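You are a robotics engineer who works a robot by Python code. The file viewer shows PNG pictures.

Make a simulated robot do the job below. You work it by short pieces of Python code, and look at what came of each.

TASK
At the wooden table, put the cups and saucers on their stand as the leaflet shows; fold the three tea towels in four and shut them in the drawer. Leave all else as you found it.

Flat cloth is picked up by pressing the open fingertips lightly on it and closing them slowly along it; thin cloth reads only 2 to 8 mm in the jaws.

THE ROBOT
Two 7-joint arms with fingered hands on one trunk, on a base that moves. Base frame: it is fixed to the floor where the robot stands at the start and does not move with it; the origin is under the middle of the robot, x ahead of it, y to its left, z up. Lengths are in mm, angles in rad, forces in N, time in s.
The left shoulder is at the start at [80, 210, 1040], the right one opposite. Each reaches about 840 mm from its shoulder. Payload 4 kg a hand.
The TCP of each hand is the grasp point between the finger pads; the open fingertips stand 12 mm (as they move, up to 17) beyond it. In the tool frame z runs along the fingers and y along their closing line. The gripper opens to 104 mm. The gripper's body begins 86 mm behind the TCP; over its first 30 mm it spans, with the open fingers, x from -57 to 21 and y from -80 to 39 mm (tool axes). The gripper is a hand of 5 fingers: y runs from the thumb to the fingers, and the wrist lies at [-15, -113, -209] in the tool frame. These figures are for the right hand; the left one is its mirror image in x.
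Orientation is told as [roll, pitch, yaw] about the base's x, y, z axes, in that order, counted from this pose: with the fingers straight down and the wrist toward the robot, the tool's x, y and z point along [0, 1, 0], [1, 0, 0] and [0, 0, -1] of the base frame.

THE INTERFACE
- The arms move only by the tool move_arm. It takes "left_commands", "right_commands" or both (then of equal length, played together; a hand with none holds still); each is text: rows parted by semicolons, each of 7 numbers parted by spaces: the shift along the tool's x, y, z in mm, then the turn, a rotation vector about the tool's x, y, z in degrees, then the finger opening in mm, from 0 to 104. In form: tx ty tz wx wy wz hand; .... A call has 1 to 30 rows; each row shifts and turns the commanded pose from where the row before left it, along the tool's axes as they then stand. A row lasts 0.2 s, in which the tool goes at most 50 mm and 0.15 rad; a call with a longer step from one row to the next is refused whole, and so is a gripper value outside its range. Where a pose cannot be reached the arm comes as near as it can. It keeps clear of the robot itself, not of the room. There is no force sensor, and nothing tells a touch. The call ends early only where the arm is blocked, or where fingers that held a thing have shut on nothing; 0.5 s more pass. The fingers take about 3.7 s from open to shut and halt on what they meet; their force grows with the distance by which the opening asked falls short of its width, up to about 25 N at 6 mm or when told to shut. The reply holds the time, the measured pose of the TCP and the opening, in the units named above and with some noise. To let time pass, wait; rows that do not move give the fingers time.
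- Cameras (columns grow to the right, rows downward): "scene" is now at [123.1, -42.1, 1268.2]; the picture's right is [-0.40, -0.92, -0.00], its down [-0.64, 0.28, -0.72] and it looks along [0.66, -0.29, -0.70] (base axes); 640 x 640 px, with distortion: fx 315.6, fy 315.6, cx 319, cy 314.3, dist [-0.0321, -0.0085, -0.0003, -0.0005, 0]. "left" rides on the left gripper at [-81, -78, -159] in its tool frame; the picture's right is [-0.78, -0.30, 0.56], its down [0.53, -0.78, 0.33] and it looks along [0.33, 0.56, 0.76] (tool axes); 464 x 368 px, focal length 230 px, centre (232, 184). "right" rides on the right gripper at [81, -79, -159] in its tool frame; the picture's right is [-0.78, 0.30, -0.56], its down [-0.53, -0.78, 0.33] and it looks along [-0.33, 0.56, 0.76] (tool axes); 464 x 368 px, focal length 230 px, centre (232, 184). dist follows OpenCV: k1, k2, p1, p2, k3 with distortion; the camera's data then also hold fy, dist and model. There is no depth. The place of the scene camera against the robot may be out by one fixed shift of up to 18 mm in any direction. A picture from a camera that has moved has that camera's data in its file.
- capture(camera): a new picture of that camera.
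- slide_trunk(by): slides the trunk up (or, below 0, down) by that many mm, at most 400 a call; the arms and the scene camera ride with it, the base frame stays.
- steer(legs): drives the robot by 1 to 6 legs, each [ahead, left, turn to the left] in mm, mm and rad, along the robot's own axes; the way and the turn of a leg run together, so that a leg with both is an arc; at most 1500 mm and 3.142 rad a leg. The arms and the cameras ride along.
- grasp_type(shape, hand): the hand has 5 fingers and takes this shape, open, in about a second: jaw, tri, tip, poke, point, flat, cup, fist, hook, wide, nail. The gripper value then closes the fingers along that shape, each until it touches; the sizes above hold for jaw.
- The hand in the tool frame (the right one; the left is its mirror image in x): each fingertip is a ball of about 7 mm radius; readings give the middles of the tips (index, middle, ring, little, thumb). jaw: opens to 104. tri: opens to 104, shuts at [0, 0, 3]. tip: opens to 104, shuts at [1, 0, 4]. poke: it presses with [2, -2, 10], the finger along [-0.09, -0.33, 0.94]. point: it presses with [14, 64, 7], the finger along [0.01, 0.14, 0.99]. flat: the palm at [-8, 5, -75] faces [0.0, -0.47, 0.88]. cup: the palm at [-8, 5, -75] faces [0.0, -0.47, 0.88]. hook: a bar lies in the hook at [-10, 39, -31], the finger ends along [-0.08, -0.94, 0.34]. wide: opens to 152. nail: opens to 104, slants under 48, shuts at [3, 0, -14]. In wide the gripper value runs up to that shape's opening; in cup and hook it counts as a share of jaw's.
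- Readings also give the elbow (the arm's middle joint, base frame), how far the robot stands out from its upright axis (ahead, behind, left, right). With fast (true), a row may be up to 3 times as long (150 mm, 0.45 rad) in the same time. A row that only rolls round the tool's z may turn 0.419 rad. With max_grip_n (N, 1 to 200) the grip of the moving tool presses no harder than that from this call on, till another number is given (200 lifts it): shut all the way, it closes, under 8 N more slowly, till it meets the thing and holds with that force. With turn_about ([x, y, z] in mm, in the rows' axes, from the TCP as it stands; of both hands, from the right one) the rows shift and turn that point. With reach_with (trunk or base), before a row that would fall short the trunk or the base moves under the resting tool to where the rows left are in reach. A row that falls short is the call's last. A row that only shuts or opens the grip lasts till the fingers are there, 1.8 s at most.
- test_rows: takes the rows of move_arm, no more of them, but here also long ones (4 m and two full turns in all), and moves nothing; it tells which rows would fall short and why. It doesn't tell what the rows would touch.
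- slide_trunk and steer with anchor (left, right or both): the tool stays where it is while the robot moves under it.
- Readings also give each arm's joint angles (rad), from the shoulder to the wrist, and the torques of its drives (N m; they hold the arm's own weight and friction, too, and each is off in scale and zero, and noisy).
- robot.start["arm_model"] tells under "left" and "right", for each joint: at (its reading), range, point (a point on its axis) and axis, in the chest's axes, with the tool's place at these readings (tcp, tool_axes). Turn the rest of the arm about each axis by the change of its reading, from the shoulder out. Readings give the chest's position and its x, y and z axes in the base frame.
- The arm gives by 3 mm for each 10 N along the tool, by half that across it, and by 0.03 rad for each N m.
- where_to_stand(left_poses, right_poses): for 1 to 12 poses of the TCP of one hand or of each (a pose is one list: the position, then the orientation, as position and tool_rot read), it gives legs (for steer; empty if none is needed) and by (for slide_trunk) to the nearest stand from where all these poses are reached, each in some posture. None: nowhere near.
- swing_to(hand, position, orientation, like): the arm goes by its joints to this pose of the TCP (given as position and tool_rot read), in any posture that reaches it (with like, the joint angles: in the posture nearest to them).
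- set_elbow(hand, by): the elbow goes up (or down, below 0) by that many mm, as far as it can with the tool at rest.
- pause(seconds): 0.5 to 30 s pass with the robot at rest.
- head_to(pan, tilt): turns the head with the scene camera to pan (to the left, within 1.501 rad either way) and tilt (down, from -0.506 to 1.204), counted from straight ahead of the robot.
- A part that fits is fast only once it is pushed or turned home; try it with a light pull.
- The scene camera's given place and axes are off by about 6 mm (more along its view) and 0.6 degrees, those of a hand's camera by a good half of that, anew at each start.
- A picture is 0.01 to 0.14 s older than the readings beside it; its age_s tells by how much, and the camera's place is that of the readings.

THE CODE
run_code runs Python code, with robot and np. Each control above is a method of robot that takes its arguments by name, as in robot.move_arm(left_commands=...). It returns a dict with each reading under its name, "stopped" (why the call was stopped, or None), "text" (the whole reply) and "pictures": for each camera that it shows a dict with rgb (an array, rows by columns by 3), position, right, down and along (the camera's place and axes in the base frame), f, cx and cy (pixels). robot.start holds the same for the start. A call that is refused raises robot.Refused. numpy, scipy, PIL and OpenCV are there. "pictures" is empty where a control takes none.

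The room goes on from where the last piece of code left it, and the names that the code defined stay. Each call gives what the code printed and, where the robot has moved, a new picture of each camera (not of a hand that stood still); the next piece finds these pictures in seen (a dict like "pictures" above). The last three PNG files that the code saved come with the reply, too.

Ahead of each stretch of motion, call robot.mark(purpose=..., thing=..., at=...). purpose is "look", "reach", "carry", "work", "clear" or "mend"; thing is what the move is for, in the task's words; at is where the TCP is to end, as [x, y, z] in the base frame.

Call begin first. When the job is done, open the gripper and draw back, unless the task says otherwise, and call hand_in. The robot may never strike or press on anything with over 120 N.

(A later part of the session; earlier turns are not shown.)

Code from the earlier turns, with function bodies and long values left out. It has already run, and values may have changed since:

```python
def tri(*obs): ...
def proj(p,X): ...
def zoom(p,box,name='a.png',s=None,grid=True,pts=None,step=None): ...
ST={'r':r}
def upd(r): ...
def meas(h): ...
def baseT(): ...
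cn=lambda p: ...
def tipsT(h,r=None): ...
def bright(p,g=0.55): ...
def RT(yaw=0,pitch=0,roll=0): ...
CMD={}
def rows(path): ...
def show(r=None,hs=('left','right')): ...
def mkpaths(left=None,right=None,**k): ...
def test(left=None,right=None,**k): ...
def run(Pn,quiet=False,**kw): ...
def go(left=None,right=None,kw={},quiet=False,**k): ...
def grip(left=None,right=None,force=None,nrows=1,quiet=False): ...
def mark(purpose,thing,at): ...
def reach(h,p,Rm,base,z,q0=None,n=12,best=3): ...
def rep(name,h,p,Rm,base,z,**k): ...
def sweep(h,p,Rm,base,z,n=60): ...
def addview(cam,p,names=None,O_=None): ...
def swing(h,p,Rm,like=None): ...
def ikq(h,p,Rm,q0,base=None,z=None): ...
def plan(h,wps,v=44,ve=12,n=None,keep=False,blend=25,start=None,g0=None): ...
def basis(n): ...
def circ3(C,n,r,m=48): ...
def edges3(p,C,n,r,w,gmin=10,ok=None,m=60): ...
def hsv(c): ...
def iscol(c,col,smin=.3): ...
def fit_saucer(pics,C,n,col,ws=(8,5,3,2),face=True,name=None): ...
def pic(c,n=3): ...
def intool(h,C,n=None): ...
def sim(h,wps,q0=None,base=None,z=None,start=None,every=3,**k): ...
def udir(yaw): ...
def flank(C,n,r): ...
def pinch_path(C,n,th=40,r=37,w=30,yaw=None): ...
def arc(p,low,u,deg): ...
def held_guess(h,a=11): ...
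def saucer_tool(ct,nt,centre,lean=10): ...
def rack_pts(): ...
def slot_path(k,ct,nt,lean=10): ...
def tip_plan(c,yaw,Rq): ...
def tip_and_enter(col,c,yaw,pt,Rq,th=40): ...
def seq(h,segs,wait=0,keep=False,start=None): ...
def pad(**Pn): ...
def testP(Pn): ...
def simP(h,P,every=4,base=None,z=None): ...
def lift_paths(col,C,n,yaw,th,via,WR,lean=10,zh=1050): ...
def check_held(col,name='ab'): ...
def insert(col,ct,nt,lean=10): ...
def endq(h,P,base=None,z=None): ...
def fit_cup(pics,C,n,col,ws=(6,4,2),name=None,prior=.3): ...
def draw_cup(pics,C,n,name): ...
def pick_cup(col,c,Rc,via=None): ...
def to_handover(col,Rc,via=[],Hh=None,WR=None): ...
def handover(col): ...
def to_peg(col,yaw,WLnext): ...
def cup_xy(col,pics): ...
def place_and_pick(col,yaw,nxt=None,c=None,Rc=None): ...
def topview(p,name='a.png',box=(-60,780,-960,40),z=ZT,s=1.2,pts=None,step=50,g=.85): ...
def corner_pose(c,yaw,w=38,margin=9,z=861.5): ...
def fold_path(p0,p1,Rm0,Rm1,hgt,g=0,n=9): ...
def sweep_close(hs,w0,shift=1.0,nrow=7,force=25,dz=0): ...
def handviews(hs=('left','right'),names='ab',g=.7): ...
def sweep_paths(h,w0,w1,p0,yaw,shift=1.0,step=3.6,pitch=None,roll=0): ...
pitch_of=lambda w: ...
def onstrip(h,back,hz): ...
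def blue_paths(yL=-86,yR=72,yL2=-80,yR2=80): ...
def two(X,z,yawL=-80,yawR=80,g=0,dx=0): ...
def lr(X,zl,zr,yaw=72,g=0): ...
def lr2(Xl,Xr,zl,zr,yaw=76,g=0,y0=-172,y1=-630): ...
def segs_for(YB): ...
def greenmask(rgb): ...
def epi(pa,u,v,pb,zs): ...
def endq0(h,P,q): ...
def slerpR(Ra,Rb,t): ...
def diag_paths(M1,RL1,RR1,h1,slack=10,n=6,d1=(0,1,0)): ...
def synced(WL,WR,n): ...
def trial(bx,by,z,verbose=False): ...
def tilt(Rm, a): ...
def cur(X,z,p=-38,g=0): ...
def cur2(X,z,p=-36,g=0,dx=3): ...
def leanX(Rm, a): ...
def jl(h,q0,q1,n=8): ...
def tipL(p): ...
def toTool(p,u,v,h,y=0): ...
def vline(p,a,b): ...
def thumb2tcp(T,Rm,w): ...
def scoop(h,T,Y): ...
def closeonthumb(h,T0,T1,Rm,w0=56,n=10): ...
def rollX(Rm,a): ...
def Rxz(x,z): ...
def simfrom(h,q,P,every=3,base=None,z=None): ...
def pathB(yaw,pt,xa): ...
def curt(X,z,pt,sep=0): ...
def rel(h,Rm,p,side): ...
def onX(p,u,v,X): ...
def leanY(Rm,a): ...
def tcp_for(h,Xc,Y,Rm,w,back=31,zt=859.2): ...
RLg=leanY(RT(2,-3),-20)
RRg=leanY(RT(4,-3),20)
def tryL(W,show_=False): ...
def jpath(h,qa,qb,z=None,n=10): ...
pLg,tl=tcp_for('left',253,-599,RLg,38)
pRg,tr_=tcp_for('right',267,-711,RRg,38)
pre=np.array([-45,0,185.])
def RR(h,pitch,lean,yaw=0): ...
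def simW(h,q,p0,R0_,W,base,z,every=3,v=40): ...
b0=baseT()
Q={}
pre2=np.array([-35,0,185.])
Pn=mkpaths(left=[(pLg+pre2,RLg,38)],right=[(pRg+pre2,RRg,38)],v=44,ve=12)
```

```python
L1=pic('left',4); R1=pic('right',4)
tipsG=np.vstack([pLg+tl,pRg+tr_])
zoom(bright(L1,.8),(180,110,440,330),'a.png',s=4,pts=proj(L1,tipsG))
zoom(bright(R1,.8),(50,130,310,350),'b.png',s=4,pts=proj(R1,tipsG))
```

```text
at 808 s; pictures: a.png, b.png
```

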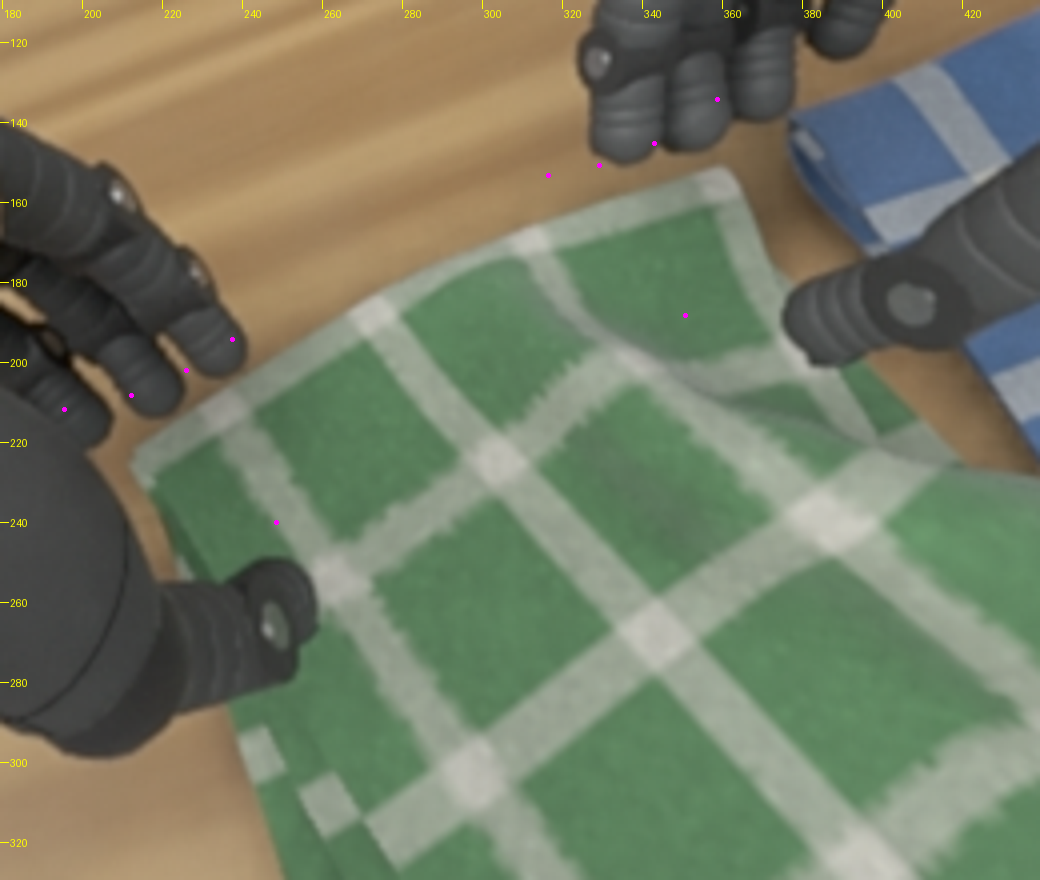

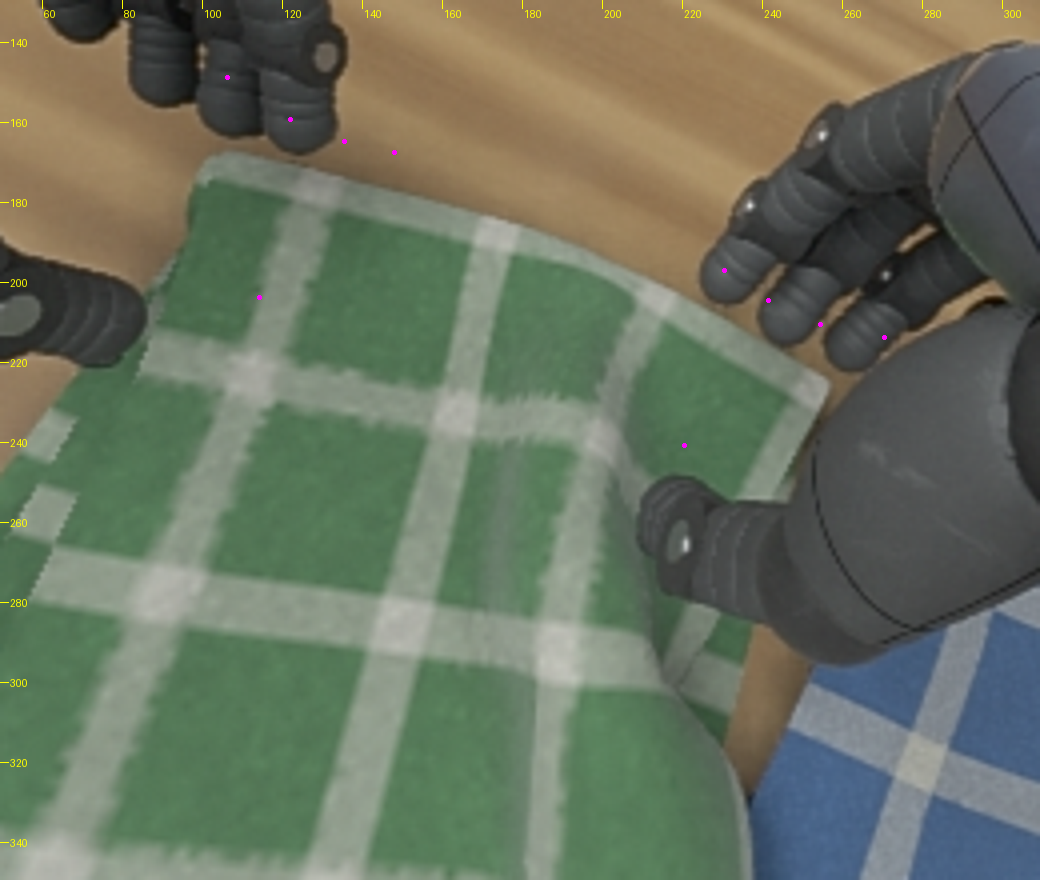

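```python
for a,b in (((234,213),(128,177)),((273,187),(173,187)),((311,170),(213,204)),((359,154),(251,226)),((262,254),(111,223)),((303,224),(163,233)),((337,200),(200,238)),((386,240),(189,293)),((298,303),(89,277))):
    print(tri((L1,*a),(R1,*b)))
# relative test of the carry and lay poses from here: base-relative, chest-relative
b=baseT(); cz=ST['r']['chest position'][2]
def rel(dx,dy,dz): return np.array([b[0]+dx,b[1]+dy,cz+dz])
for ah,dz,pt in ((430,-100,-28),(450,-110,-25),(470,-110,-25),(490,-120,-22)):
    Pn=mkpaths(left=[(rel(ah,56,dz),RR('left',pt,20,2),38)],right=[(rel(ah,-56,dz),RR('right',pt,20,4),38)])
    print(ah,dz,pt,endq('left',Pn['left']),endq('right',Pn['right'])); testP(Pn)
```

```text
(array([ 252.9, -593.6,  869.2]), [0.3, 0.3])
(array([ 261.6, -641. ,  876.2]), [0.1, 0.1])
(array([ 270.8, -686.6,  866. ]), [0.4, 0.4])
(array([ 262.8, -733.8,  873.8]), [0.7, 0.7])
(array([ 205.7, -606.7,  859.2]), [0.5, 0.5])
(array([ 220. , -654.5,  857.7]), [0.8, 0.8])
(array([ 226. , -690.7,  871.5]), [0.0, 0.0])
(array([ 176.6, -702.9,  880. ]), [0.4, 0.4])
(array([ 157.6, -621.6,  860.4]), [0.2, 0.2])
430 -100 -28 ([-0.42, 0.46, -0.05, 2.4, -0.16, -1.69, 0.4], np.float64(0.16), np.float64(0.1), np.float64(0.23), 846) ([-0.72, 0.49, 0.45, 2.42, -0.03, -1.69, 0.12], np.float64(0.15), np.float64(0.2), np.float64(0.25), 852)
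11 rows: every row is in reach
450 -110 -25 ([-0.39, 0.49, -0.02, 2.32, -0.11, -1.68, 0.4], np.float64(0.25), np.float64(0.2), np.float64(0.24), 850) ([-0.68, 0.53, 0.47, 2.33, -0.01, -1.69, 0.1], np.float64(0.23), np.float64(0.2), np.float64(0.26), 857)
10 rows: every row is in reach
470 -110 -25 ([-0.37, 0.51, -0.0, 2.25, -0.08, -1.64, 0.38], np.float64(0.31), np.float64(0.1), np.float64(0.23), 853) ([-0.66, 0.56, 0.47, 2.26, 0.0, -1.66, 0.08], np.float64(0.3), np.float64(0.1), np.float64(0.25), 861)
10 rows: every row is in reach
490 -120 -22 ([-0.35, 0.55, 0.02, 2.16, -0.04, -1.63, 0.37], np.float64(0.38), np.float64(0.1), np.float64(0.23), 858) ([-0.63, 0.6, 0.48, 2.17, 0.01, -1.66, 0.07], np.float64(0.35), np.float64(0.2), np.float64(0.26), 867)
9 rows: every row is in reach
at 808 s; pictures: scene
```

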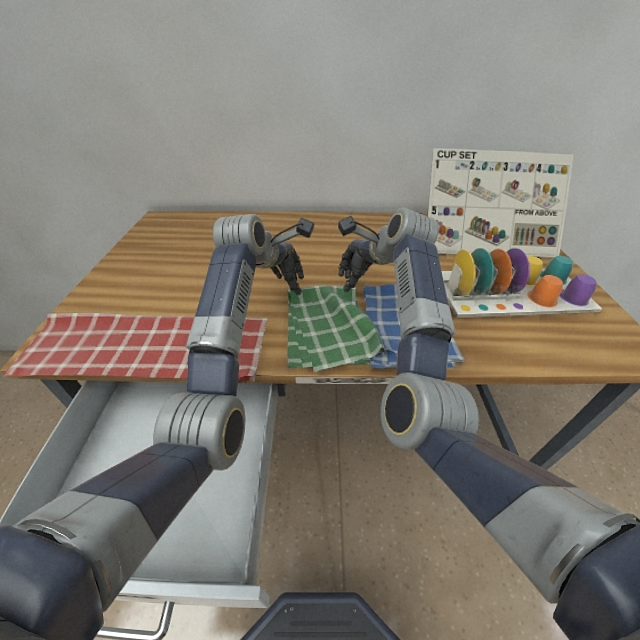

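```python
pLg,tl=tcp_for('left',254,-600,RLg,38); pRg,tr_=tcp_for('right',266.5,-711,RRg,38)
def down(h,pg,Rg): return seq(h,[([(pg+[-2,0,24],Rg,38),(pg,Rg,38)],dict(v=22,ve=5,blend=14))])
Pn=pad(left=down('left',pLg,RLg),right=down('right',pRg,RRg))
if testP(Pn):
    mark('reach','green tea towel',pRg)
    r=run(Pn)
    print(tipsT('left').round(1)); print(tipsT('right').round(1))
    handviews()
```

```text
5 rows: every row is in reach
t 810.0 stopped: None base [-518.469, -664.155, 0.011] chest z 1124.2
  left [ 249.  -598.6  867. ] rpy [-20.   -2.8   1.7] w 37.6 jaw elbow [-172. -493.  991.] q [-0.16, 1.18, 0.12, 0.55, 0.12, -0.98, 0.17] err [-0.1 -0.4 -0.6] 0.3
  right [ 261.6 -710.1  867.3] rpy [19.9 -3.3  3.7] w 38.2 jaw elbow [-159. -807. 1022.] q [-0.19, 1.28, 0.45, 0.37, -0.06, -0.92, -0.04] err [-0.1 -0.  -0.3] 0.4
[[ 274.9 -605.   866.8]
 [ 275.4 -589.1  860.8]
 [ 274.1 -571.4  859.3]
 [ 275.  -553.   865.8]
 [ 222.2 -600.1  862.7]]
[[ 286.5 -701.9  867.8]
 [ 288.2 -718.1  860.4]
 [ 291.2 -733.6  859.8]
 [ 292.1 -751.4  866.5]
 [ 234.4 -711.7  863. ]]
at 810 s; pictures: scene, right, left, a.png, b.png
```

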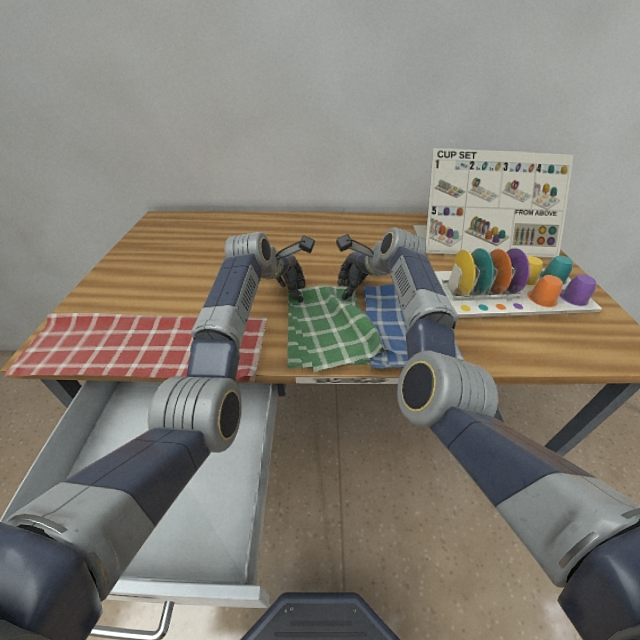

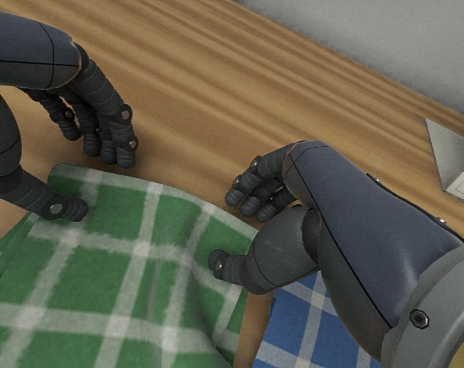

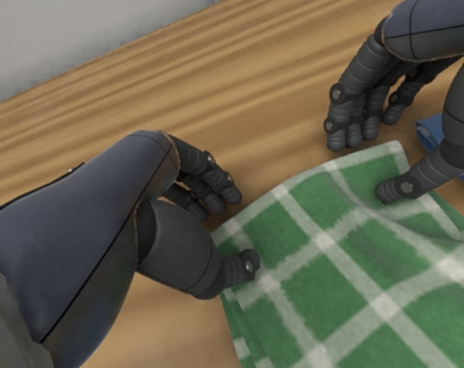

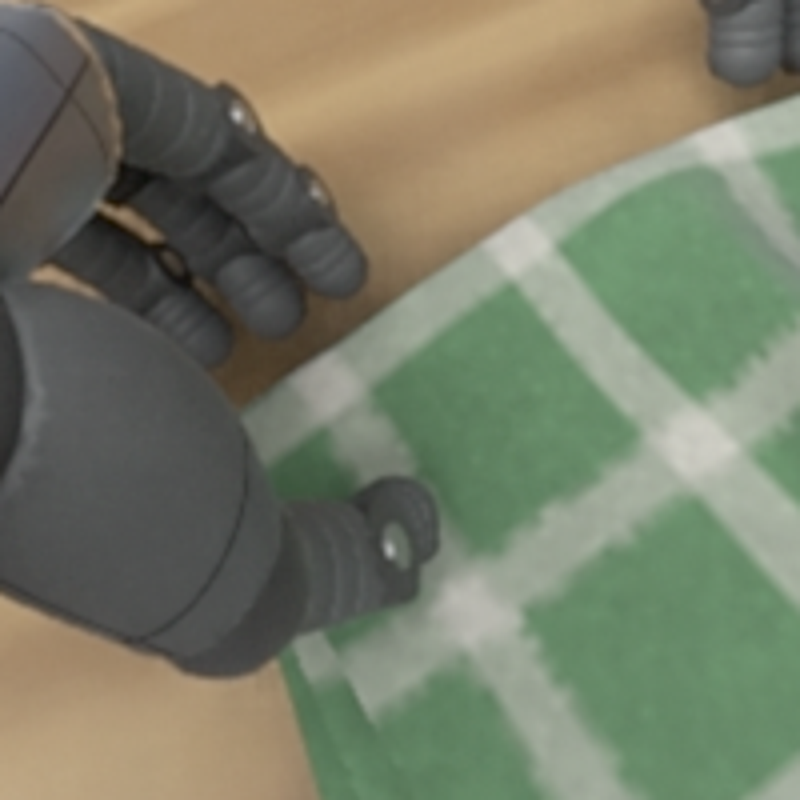

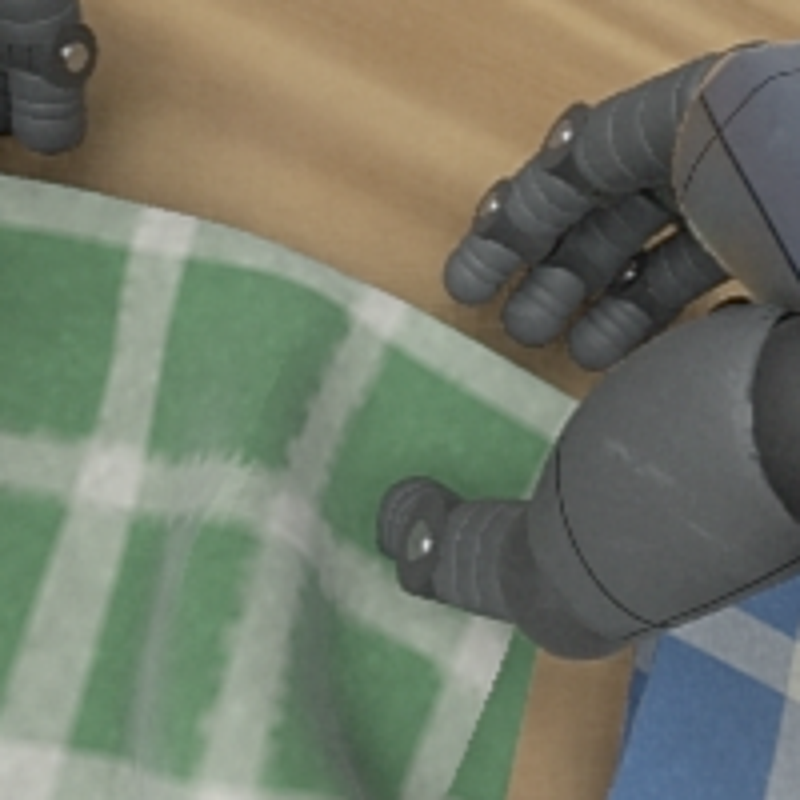

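```python
def fsweep(h,w0=38,n=10,shift=0.85,hold=3):
    p,Rm=CMD[h]; y=Rm[:,1].copy(); y[2]=0; y/=np.linalg.norm(y); P=[(p,Rm,None)]
    for i in range(1,n+1):
        w=w0*(1-i/n); P.append((p-y*shift*(w0-max(w+2,5))/2*(1 if i>0 else 0),Rm,w))
    return P+[P[-1]]*hold
Pn=dict(left=fsweep('left'),right=fsweep('right'))
mark('reach','green tea towel',Pn['right'][-1][0])
r=run(Pn,max_grip_n=20)
print(tipsT('left').round(1)); print(tipsT('right').round(1))
handviews()
```

```text
t 813.6 stopped: None base [-518.443, -664.252, 0.011] chest z 1124.2
  left [ 235.4 -598.4  867.9] rpy [-19.9  -3.    1.6] w 5.4 jaw elbow [-182. -495.  973.] q [-0.17, 1.11, 0.12, 0.68, 0.12, -1.04, 0.18] err [0.3 0.2 0.3] 0.4
  right [ 247.6 -710.5  868.5] rpy [19.9 -3.3  3.8] w 12.0 jaw elbow [-170. -798. 1001.] q [-0.23, 1.21, 0.46, 0.53, -0.05, -1.0, -0.04] err [-0.2  0.5  0.9] 0.4
[[ 246.3 -603.8  866.4]
 [ 244.8 -590.1  860.8]
 [ 241.  -572.3  858.3]
 [ 241.1 -554.   866.6]
 [ 231.7 -600.9  867.1]]
[[ 260.5 -703.6  867.8]
 [ 261.4 -718.   863.7]
 [ 258.6 -735.   859.6]
 [ 262.  -754.   865.4]
 [ 246.  -706.8  870.3]]
at 814 s; pictures: scene, right, left, a.png, b.png
```

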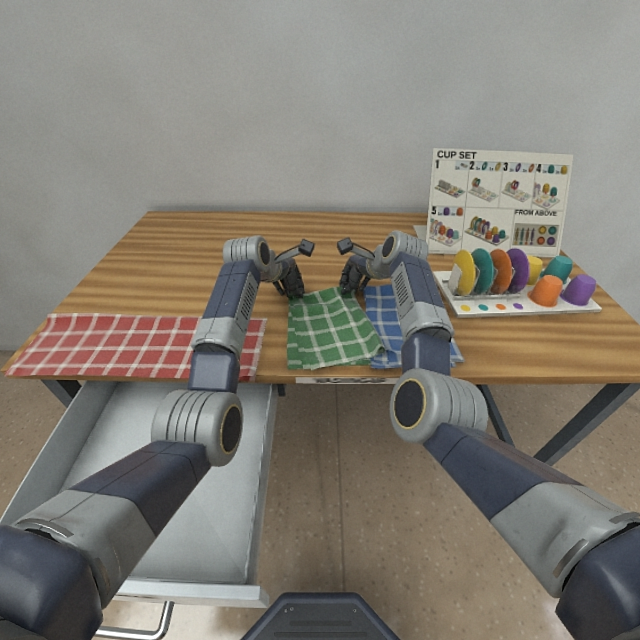

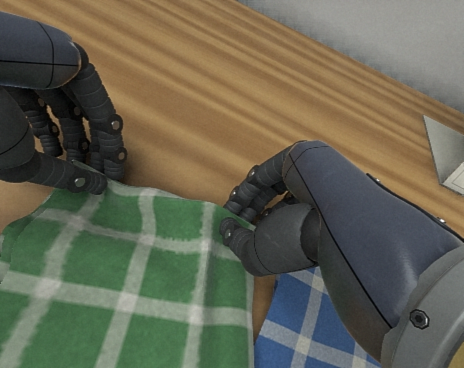

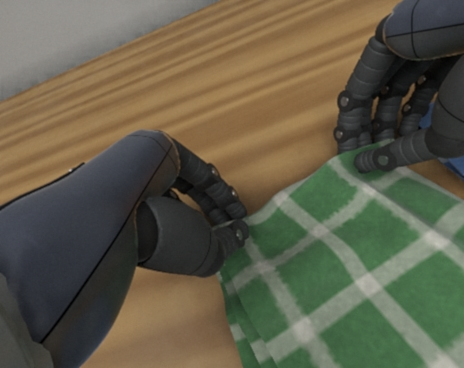

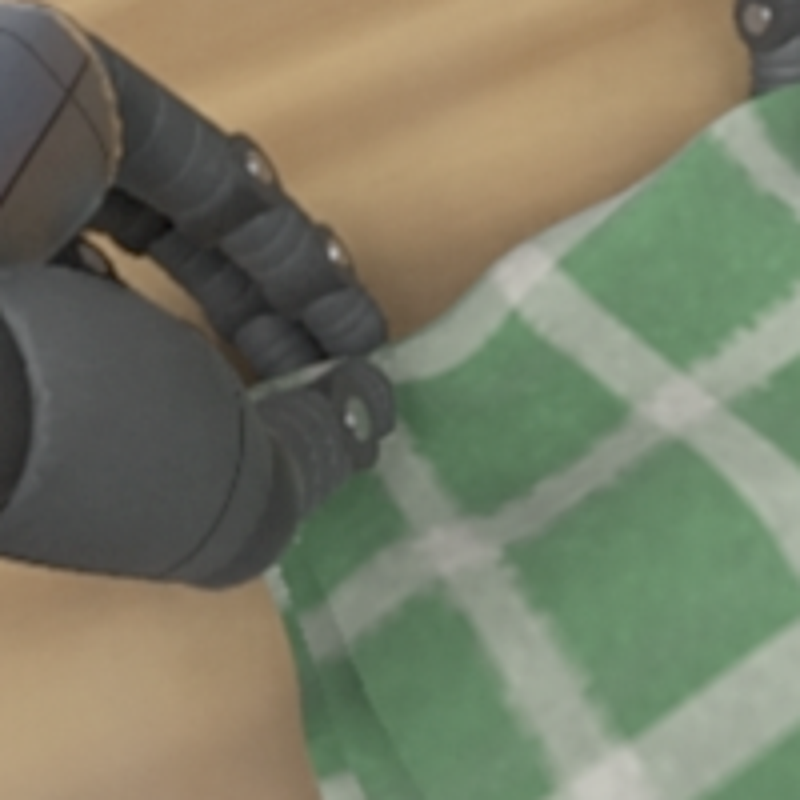

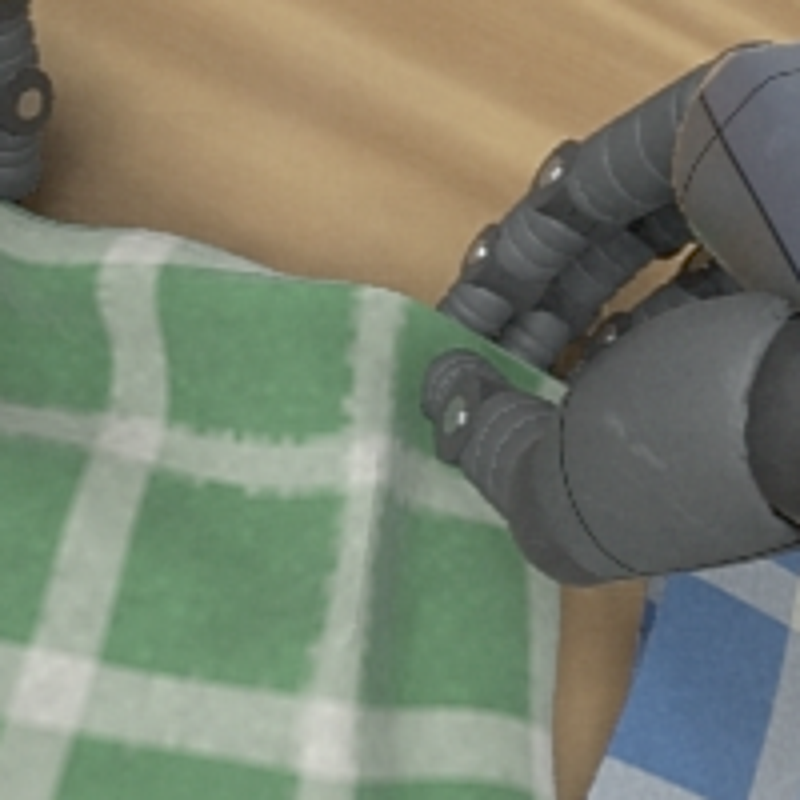

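```python
L2=pic('left',4); R2=pic('right',4)
zoom(bright(L2,.65),(300,100,440,210),'a.png',s=8)
zoom(bright(R2,.65),(170,160,310,280),'b.png',s=8)
zoom(bright(R2,.65),(20,130,170,250),'c.png',s=7)
print(ST['r']['text'])
```

```text
time_s: 813.6
left_position: [757.4, -581.0, 867.9]
left_tool_rot: [-0.347, -0.052, -0.234]
left_gripper_width: 5.4
left_shape: jaw
left_fingertips: [[-4.6, 10.6, 3.9], [10.2, 9.2, 4.4], [27.8, 5.8, 0.5], [42.2, 6.8, -13.5], [-2.0, -3.8, 1.4]]
left_joint angles: [-0.169, 1.11, 0.119, 0.675, 0.122, -1.042, 0.182]
left_joint torques: [-0.19, 17.26, -0.08, 5.07, 0.09, 0.08, -0.04]
left_elbow: [381.0, -373.0, 972.9]
right_position: [740.1, -692.4, 868.5]
right_tool_rot: [0.347, -0.058, -0.196]
right_gripper_width: 12.0
right_shape: jaw
right_fingertips: [[5.2, 13.3, 3.5], [-9.8, 13.0, 2.4], [-26.9, 8.8, 0.3], [-43.0, 11.3, -11.6], [4.2, -1.2, -0.5]]
right_joint angles: [-0.227, 1.208, 0.456, 0.532, -0.051, -1.0, -0.04]
right_joint torques: [0.22, 14.58, -1.04, 4.68, 0.2, 0.05, 0.0]
right_elbow: [314.0, -669.0, 1001.0]
left joints allow a turn about the tool's z of: [0.698, -0.873]
right joints allow a turn about the tool's z of: [0.698, -0.524]
trunk travel left (down, up): [-500.0, 340.0]
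robot x, y, heading: [12.2, -449.3, -0.251]
stands out: [820.0, 270.0, 280.0, 290.0]
chest position: [18.4, -448.1, 1124.2]
chest axes: [[0.9681, -0.2505, -0.0033], [0.2505, 0.9681, 0.0], [0.0032, -0.0008, 1.0]]
head pan, tilt: [-0.002, 0.721]
at 814 s; pictures: a.png, b.png, c.png
```

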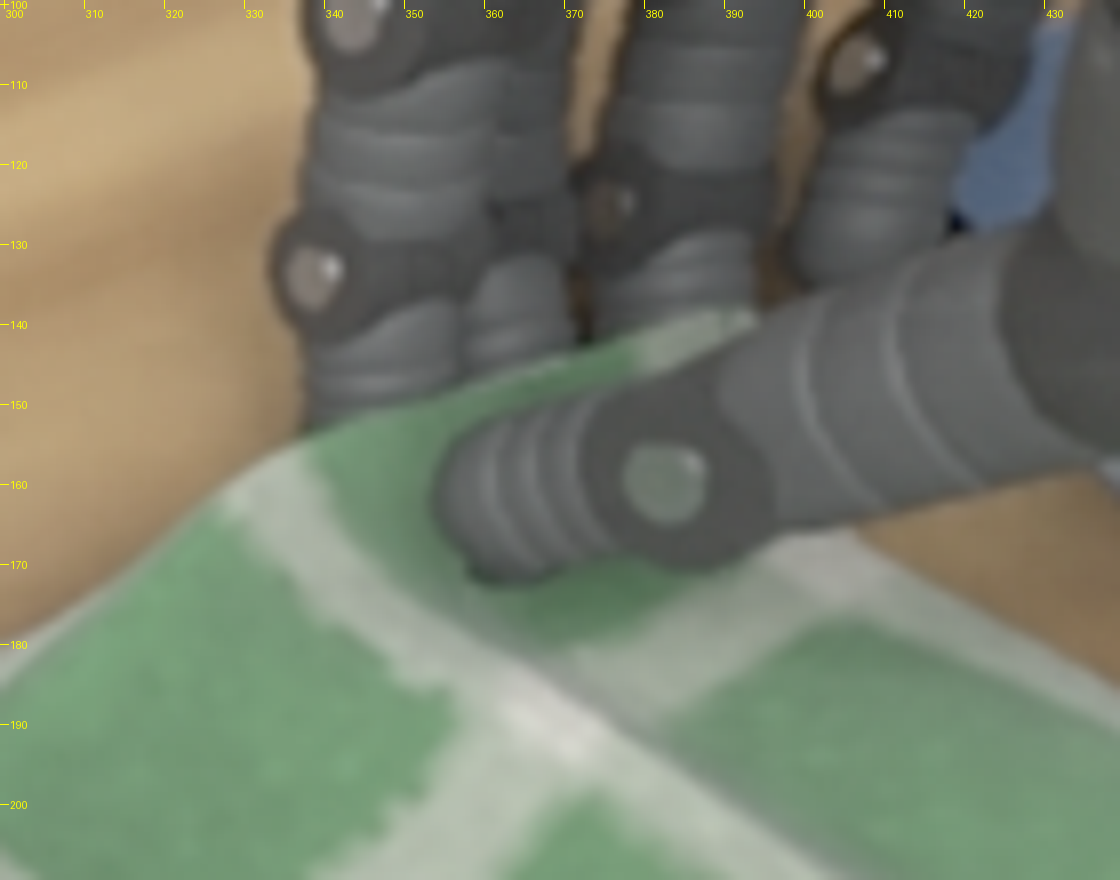

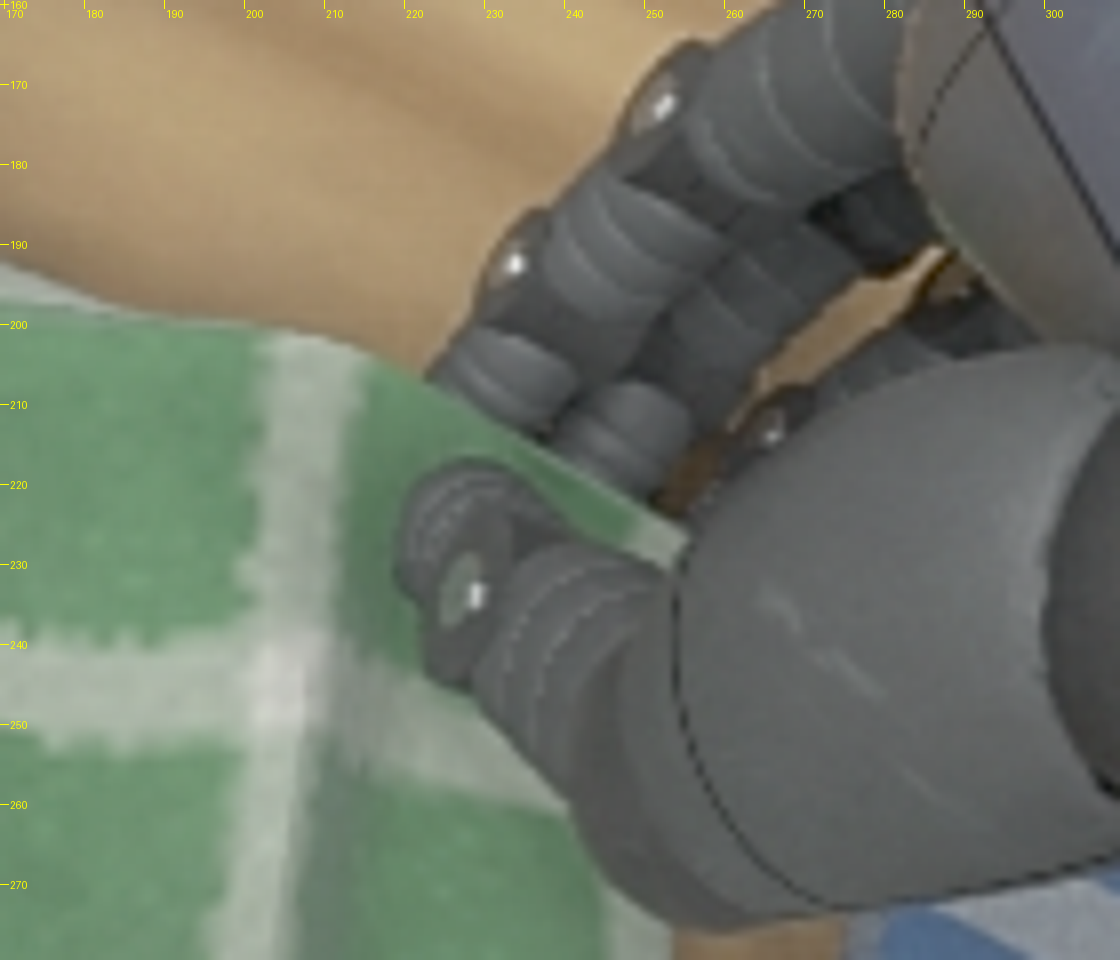

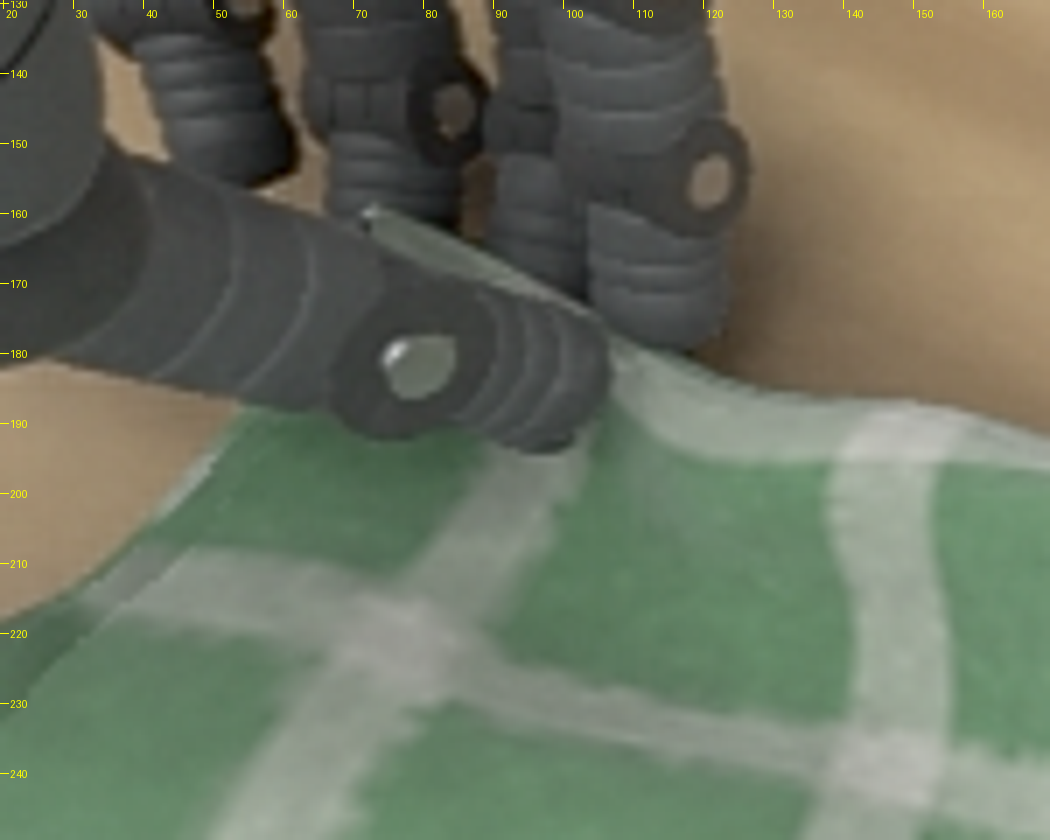

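```python
b0=baseT(); cz=ST['r']['chest position'][2]
for h in ('left','right'):
    p,Rm=CMD[h]; yw=2 if h=='left' else 4; q=ST['r'][h+'_joint angles']; Y=p[1]
    q=simW(h,q,p,Rm,[((p[0]-25,Y,960),RR(h,-12,20,yw),0),((130,Y,1055),RR(h,-24,20,yw),0),((-90,Y,1100),RR(h,-38,20,0),0)],b0,cz,every=3)
    Yd,lean=(-229,5) if h=='left' else (-341,37)
    b=np.array([-800,-285+(b0[1]+654.5),0])
    print(' lay')
    simW(h,q,(-372,Yd,1100),RR(h,-38,20),[((-372,Yd,1020),RR(h,-30,20),0),((-260,Yd,975),RR(h,-22,20*.7+lean*.3),0),((-170,Yd,900),RR(h,-14,20*.3+lean*.7),0),((-110,Yd,815),RR(h,-8,lean),0),((-55,Yd,745),RR(h,-5,lean),0)],b,cz,every=3)
```

```text
l 2 [ 214. -599.  943.] q [-0.19, 1.06, 0.11, 0.97, 0.1, -1.16, 0.21] el [-194. -499.  961.] m 0.85 
   l 5 [ 148. -599. 1034.] q [-0.23, 0.95, 0.08, 1.46, 0.07, -1.35, 0.25] el [-215. -503.  934.] m 0.66 
   l 8 [  45. -599. 1072.] q [-0.27, 0.79, 0.05, 1.94, 0.03, -1.53, 0.27] el [-249. -505.  900.] m 0.47 
   l 11 [ -59. -599. 1094.] q [-0.33, 0.7, -0.01, 2.34, -0.05, -1.72, 0.3] el [-274. -508.  881.] m 0.23 
   l 13 [ -90. -599. 1100.] q [-0.36, 0.69, -0.05, 2.44, -0.1, -1.79, 0.31] el [-276. -512.  881.] m 0.12 
 lay
   l 2 [-368. -229. 1027.] q [-0.35, 0.41, -0.02, 2.43, -0.07, -1.63, 0.35] el [-626. -117.  841.] m 0.13 
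   l 5 [-271. -229.  979.] q [-0.28, 0.52, 0.02, 2.04, -0.02, -1.49, 0.29] el [-594. -121.  854.] m 0.52 
   l 8 [-183. -229.  911.] q [-0.25, 0.65, 0.02, 1.6, -0.06, -1.32, 0.26] el [-561. -125.  873.] m 0.68 
   l 11 [-115. -229.  823.] q [-0.24, 0.78, 0.0, 1.1, -0.11, -1.09, 0.27] el [-530. -130.  898.] m 0.91 
   l 14 [ -62. -229.  754.] q [-0.21, 0.98, 0.01, 0.55, -0.11, -0.79, 0.28] el [-488. -134.  941.] m 0.51 
   l 15 [ -55. -229.  745.] q [-0.21, 1.03, 0.01, 0.44, -0.11, -0.73, 0.28] el [-480. -134.  953.] m 0.40 
   r 2 [ 227. -711.  944.] q [-0.3, 1.15, 0.46, 0.86, -0.03, -1.14, -0.05] el [-186. -782.  987.] m 0.83 
   r 5 [ 153. -711. 1032.] q [-0.42, 1.02, 0.44, 1.42, -0.02, -1.36, -0.04] el [-218. -761.  952.] m 0.65 
   r 8 [  48. -711. 1072.] q [-0.55, 0.85, 0.42, 1.93, -0.06, -1.53, 0.02] el [-261. -751.  914.] m 0.47 
   r 11 [ -58. -711. 1093.] q [-0.69, 0.73, 0.33, 2.33, -0.21, -1.68, 0.09] el [-300. -747.  888.] m 0.23 
   r 13 [ -90. -711. 1100.] q [-0.75, 0.71, 0.27, 2.44, -0.3, -1.74, 0.11] el [-309. -743.  885.] m 0.13 
 lay
   r 2 [-368. -341. 1027.] q [-0.78, 0.44, 0.36, 2.41, -0.19, -1.58, 0.23] el [-647. -421.  845.] m 0.15 
   r 5 [-271. -341.  979.] q [-0.62, 0.53, 0.48, 2.03, 0.05, -1.42, 0.15] el [-616. -416.  857.] m 0.53 
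   r 8 [-183. -341.  911.] q [-0.49, 0.64, 0.55, 1.58, 0.22, -1.24, 0.03] el [-580. -415.  875.] m 0.77 
   r 11 [-115. -341.  823.] q [-0.35, 0.77, 0.59, 1.06, 0.34, -1.03, -0.14] el [-540. -424.  898.] m 0.98 
   r 14 [ -62. -341.  754.] q [-0.17, 0.99, 0.59, 0.43, 0.38, -0.75, -0.35] el [-486. -450.  946.] m 0.39 
   r 15 [ -55. -341.  745.] q [-0.13, 1.04, 0.59, 0.29, 0.4, -0.68, -0.4] el [-474. -459.  960.] m 0.25
at 814 s; pictures: none, as the robot has not moved
```

```python
mark('carry','green tea towel',(-55,-341,745))
keep={h:CMD[h] for h in CMD}
r=upd(robot.slide_trunk(by=97)); CMD.clear(); show(r)
handviews()
```

```text
t 815.4 stopped: None base [-518.469, -664.155, 0.011] chest z 1220.9
  left [ 235.7 -598.9  962.4] rpy [-20.   -2.7   1.7] w 4.0 jaw elbow [-183. -495. 1069.] q [-0.17, 1.11, 0.13, 0.68, 0.12, -1.04, 0.18] err  
  right [ 247.4 -711.2  961.7] rpy [20.  -2.8  3.9] w 10.4 jaw elbow [-170. -798. 1098.] q [-0.23, 1.21, 0.47, 0.52, -0.06, -1.0, -0.04] err
at 816 s; pictures: scene, right, left, a.png, b.png
```

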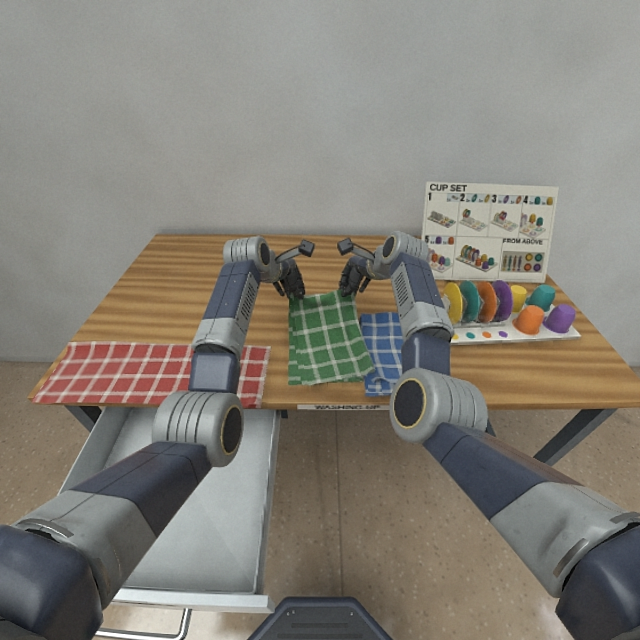

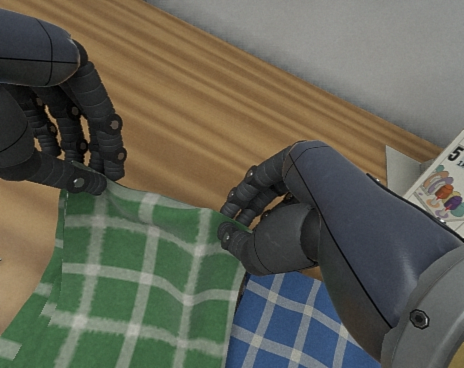

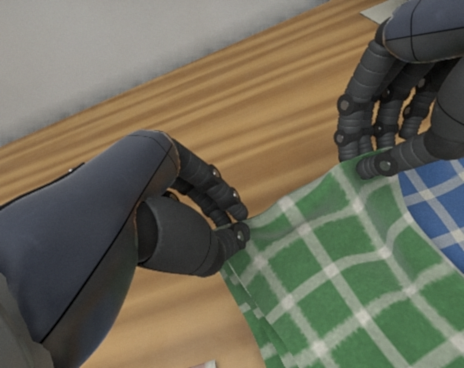

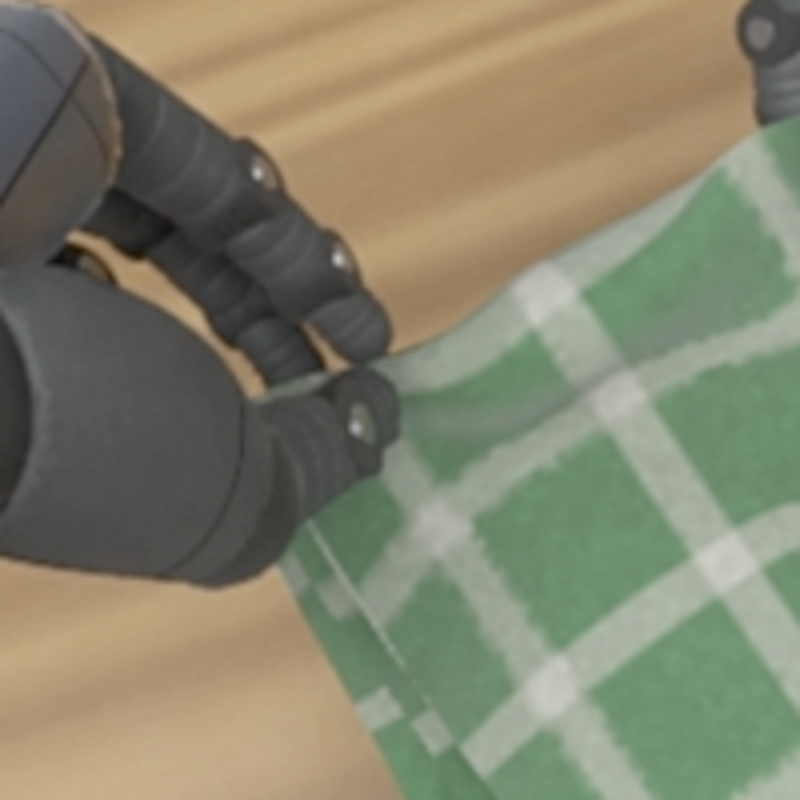

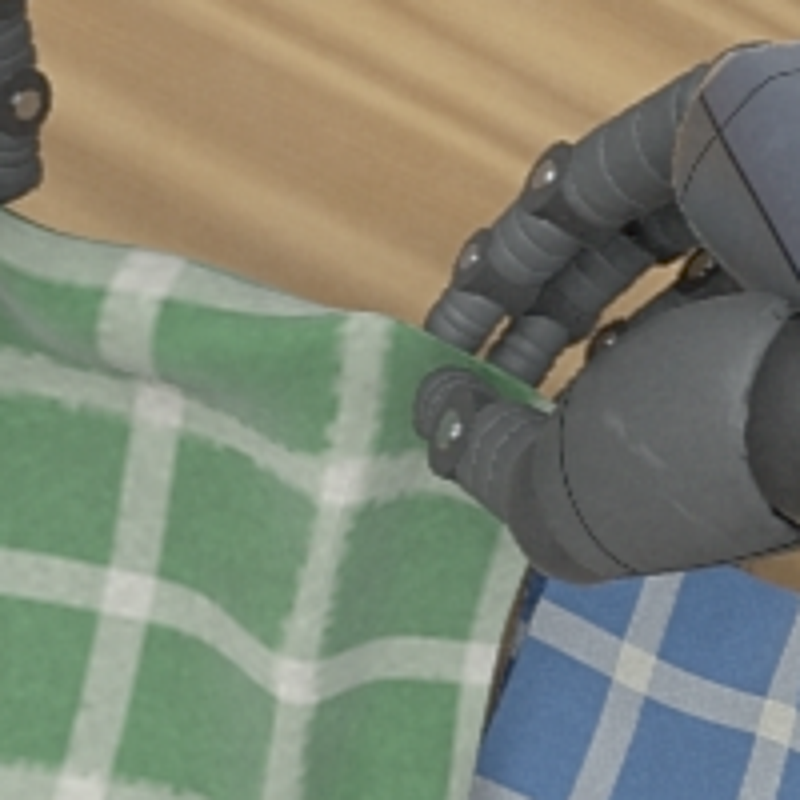

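```python
pl,_=meas('left'); pr,_=meas('right')
WL=[((165,-599,1062),RR('left',-12,20,2),0),((70,-600,1118),RR('left',-22,20,1),0),((-88,-600,1120),RR('left',-28,20,0),0)]
WR=[((174,-711,1062),RR('right',-12,20,3),0),((74,-712,1118),RR('right',-22,20,2),0),((-88,-712,1120),RR('right',-28,20,0),0)]
Pn=synced(WL,WR,14)
print(endq('left',Pn['left']),endq('right',Pn['right']))
if testP(Pn):
    r=run(Pn)
```

```text
([-0.38, 0.45, -0.0, 2.41, -0.06, -1.68, 0.35], np.float64(0.15), np.float64(0.0), np.float64(0.16), 942) ([-0.79, 0.48, 0.39, 2.41, -0.2, -1.65, 0.21], np.float64(0.15), np.float64(0.0), np.float64(0.17), 947)
14 rows: every row is in reach
t 819.7 stopped: None base [-518.469, -664.155, 0.011] chest z 1221.5
  left [ -89.7 -600.4 1119.2] rpy [-20.2 -28.2   0.1] w 0.2 jaw elbow [-339. -488.  940.] q [-0.38, 0.43, -0.02, 2.44, -0.08, -1.68, 0.37] err [-1.7 -0.4 -0.8] 0.3
  right [ -88.9 -712.1 1121.2] rpy [ 19.8 -28.    0.1] w 6.2 jaw elbow [-354. -781.  946.] q [-0.77, 0.48, 0.35, 2.43, -0.21, -1.68, 0.22] err [-0.9 -0.1  1.2] 0.2
at 820 s; pictures: scene, right, left
```

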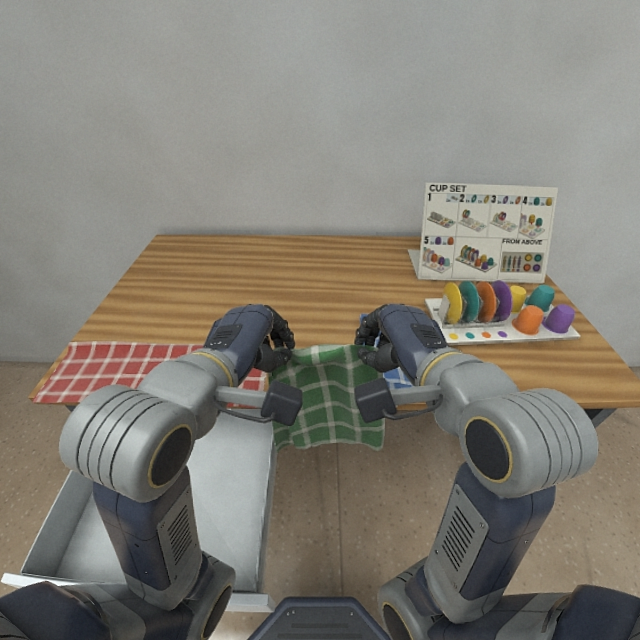

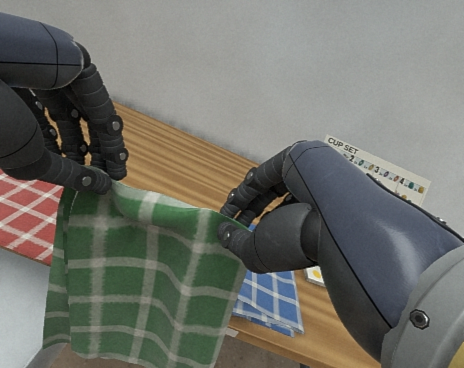

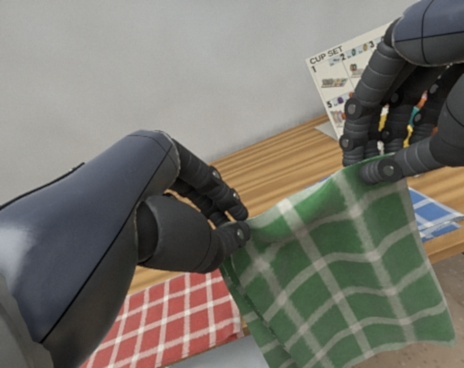

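```python
L3=pic('left',4); R3=pic('right',4); S3=pic('scene',4)
zoom(bright(L3,.6),(200,130,464,368),'a.png',s=4)
zoom(bright(R3,.6),(20,150,280,368),'b.png',s=4)
zoom(bright(S3,.6),(250,320,410,470),'c.png',s=6)
print(ST['r']['left_fingertips'],ST['r']['right_fingertips'])
```

```text
[[-6.6, 9.6, 4.6], [11.3, 8.8, 3.8], [28.5, 2.0, 1.3], [41.8, 2.7, -12.8], [-2.4, -5.0, 2.6]] [[6.1, 12.3, 3.9], [-11.7, 11.0, 4.6], [-27.5, 6.2, -0.2], [-42.4, 6.8, -11.1], [2.5, -4.5, 1.9]]
at 821 s; pictures: a.png, b.png, c.png
```

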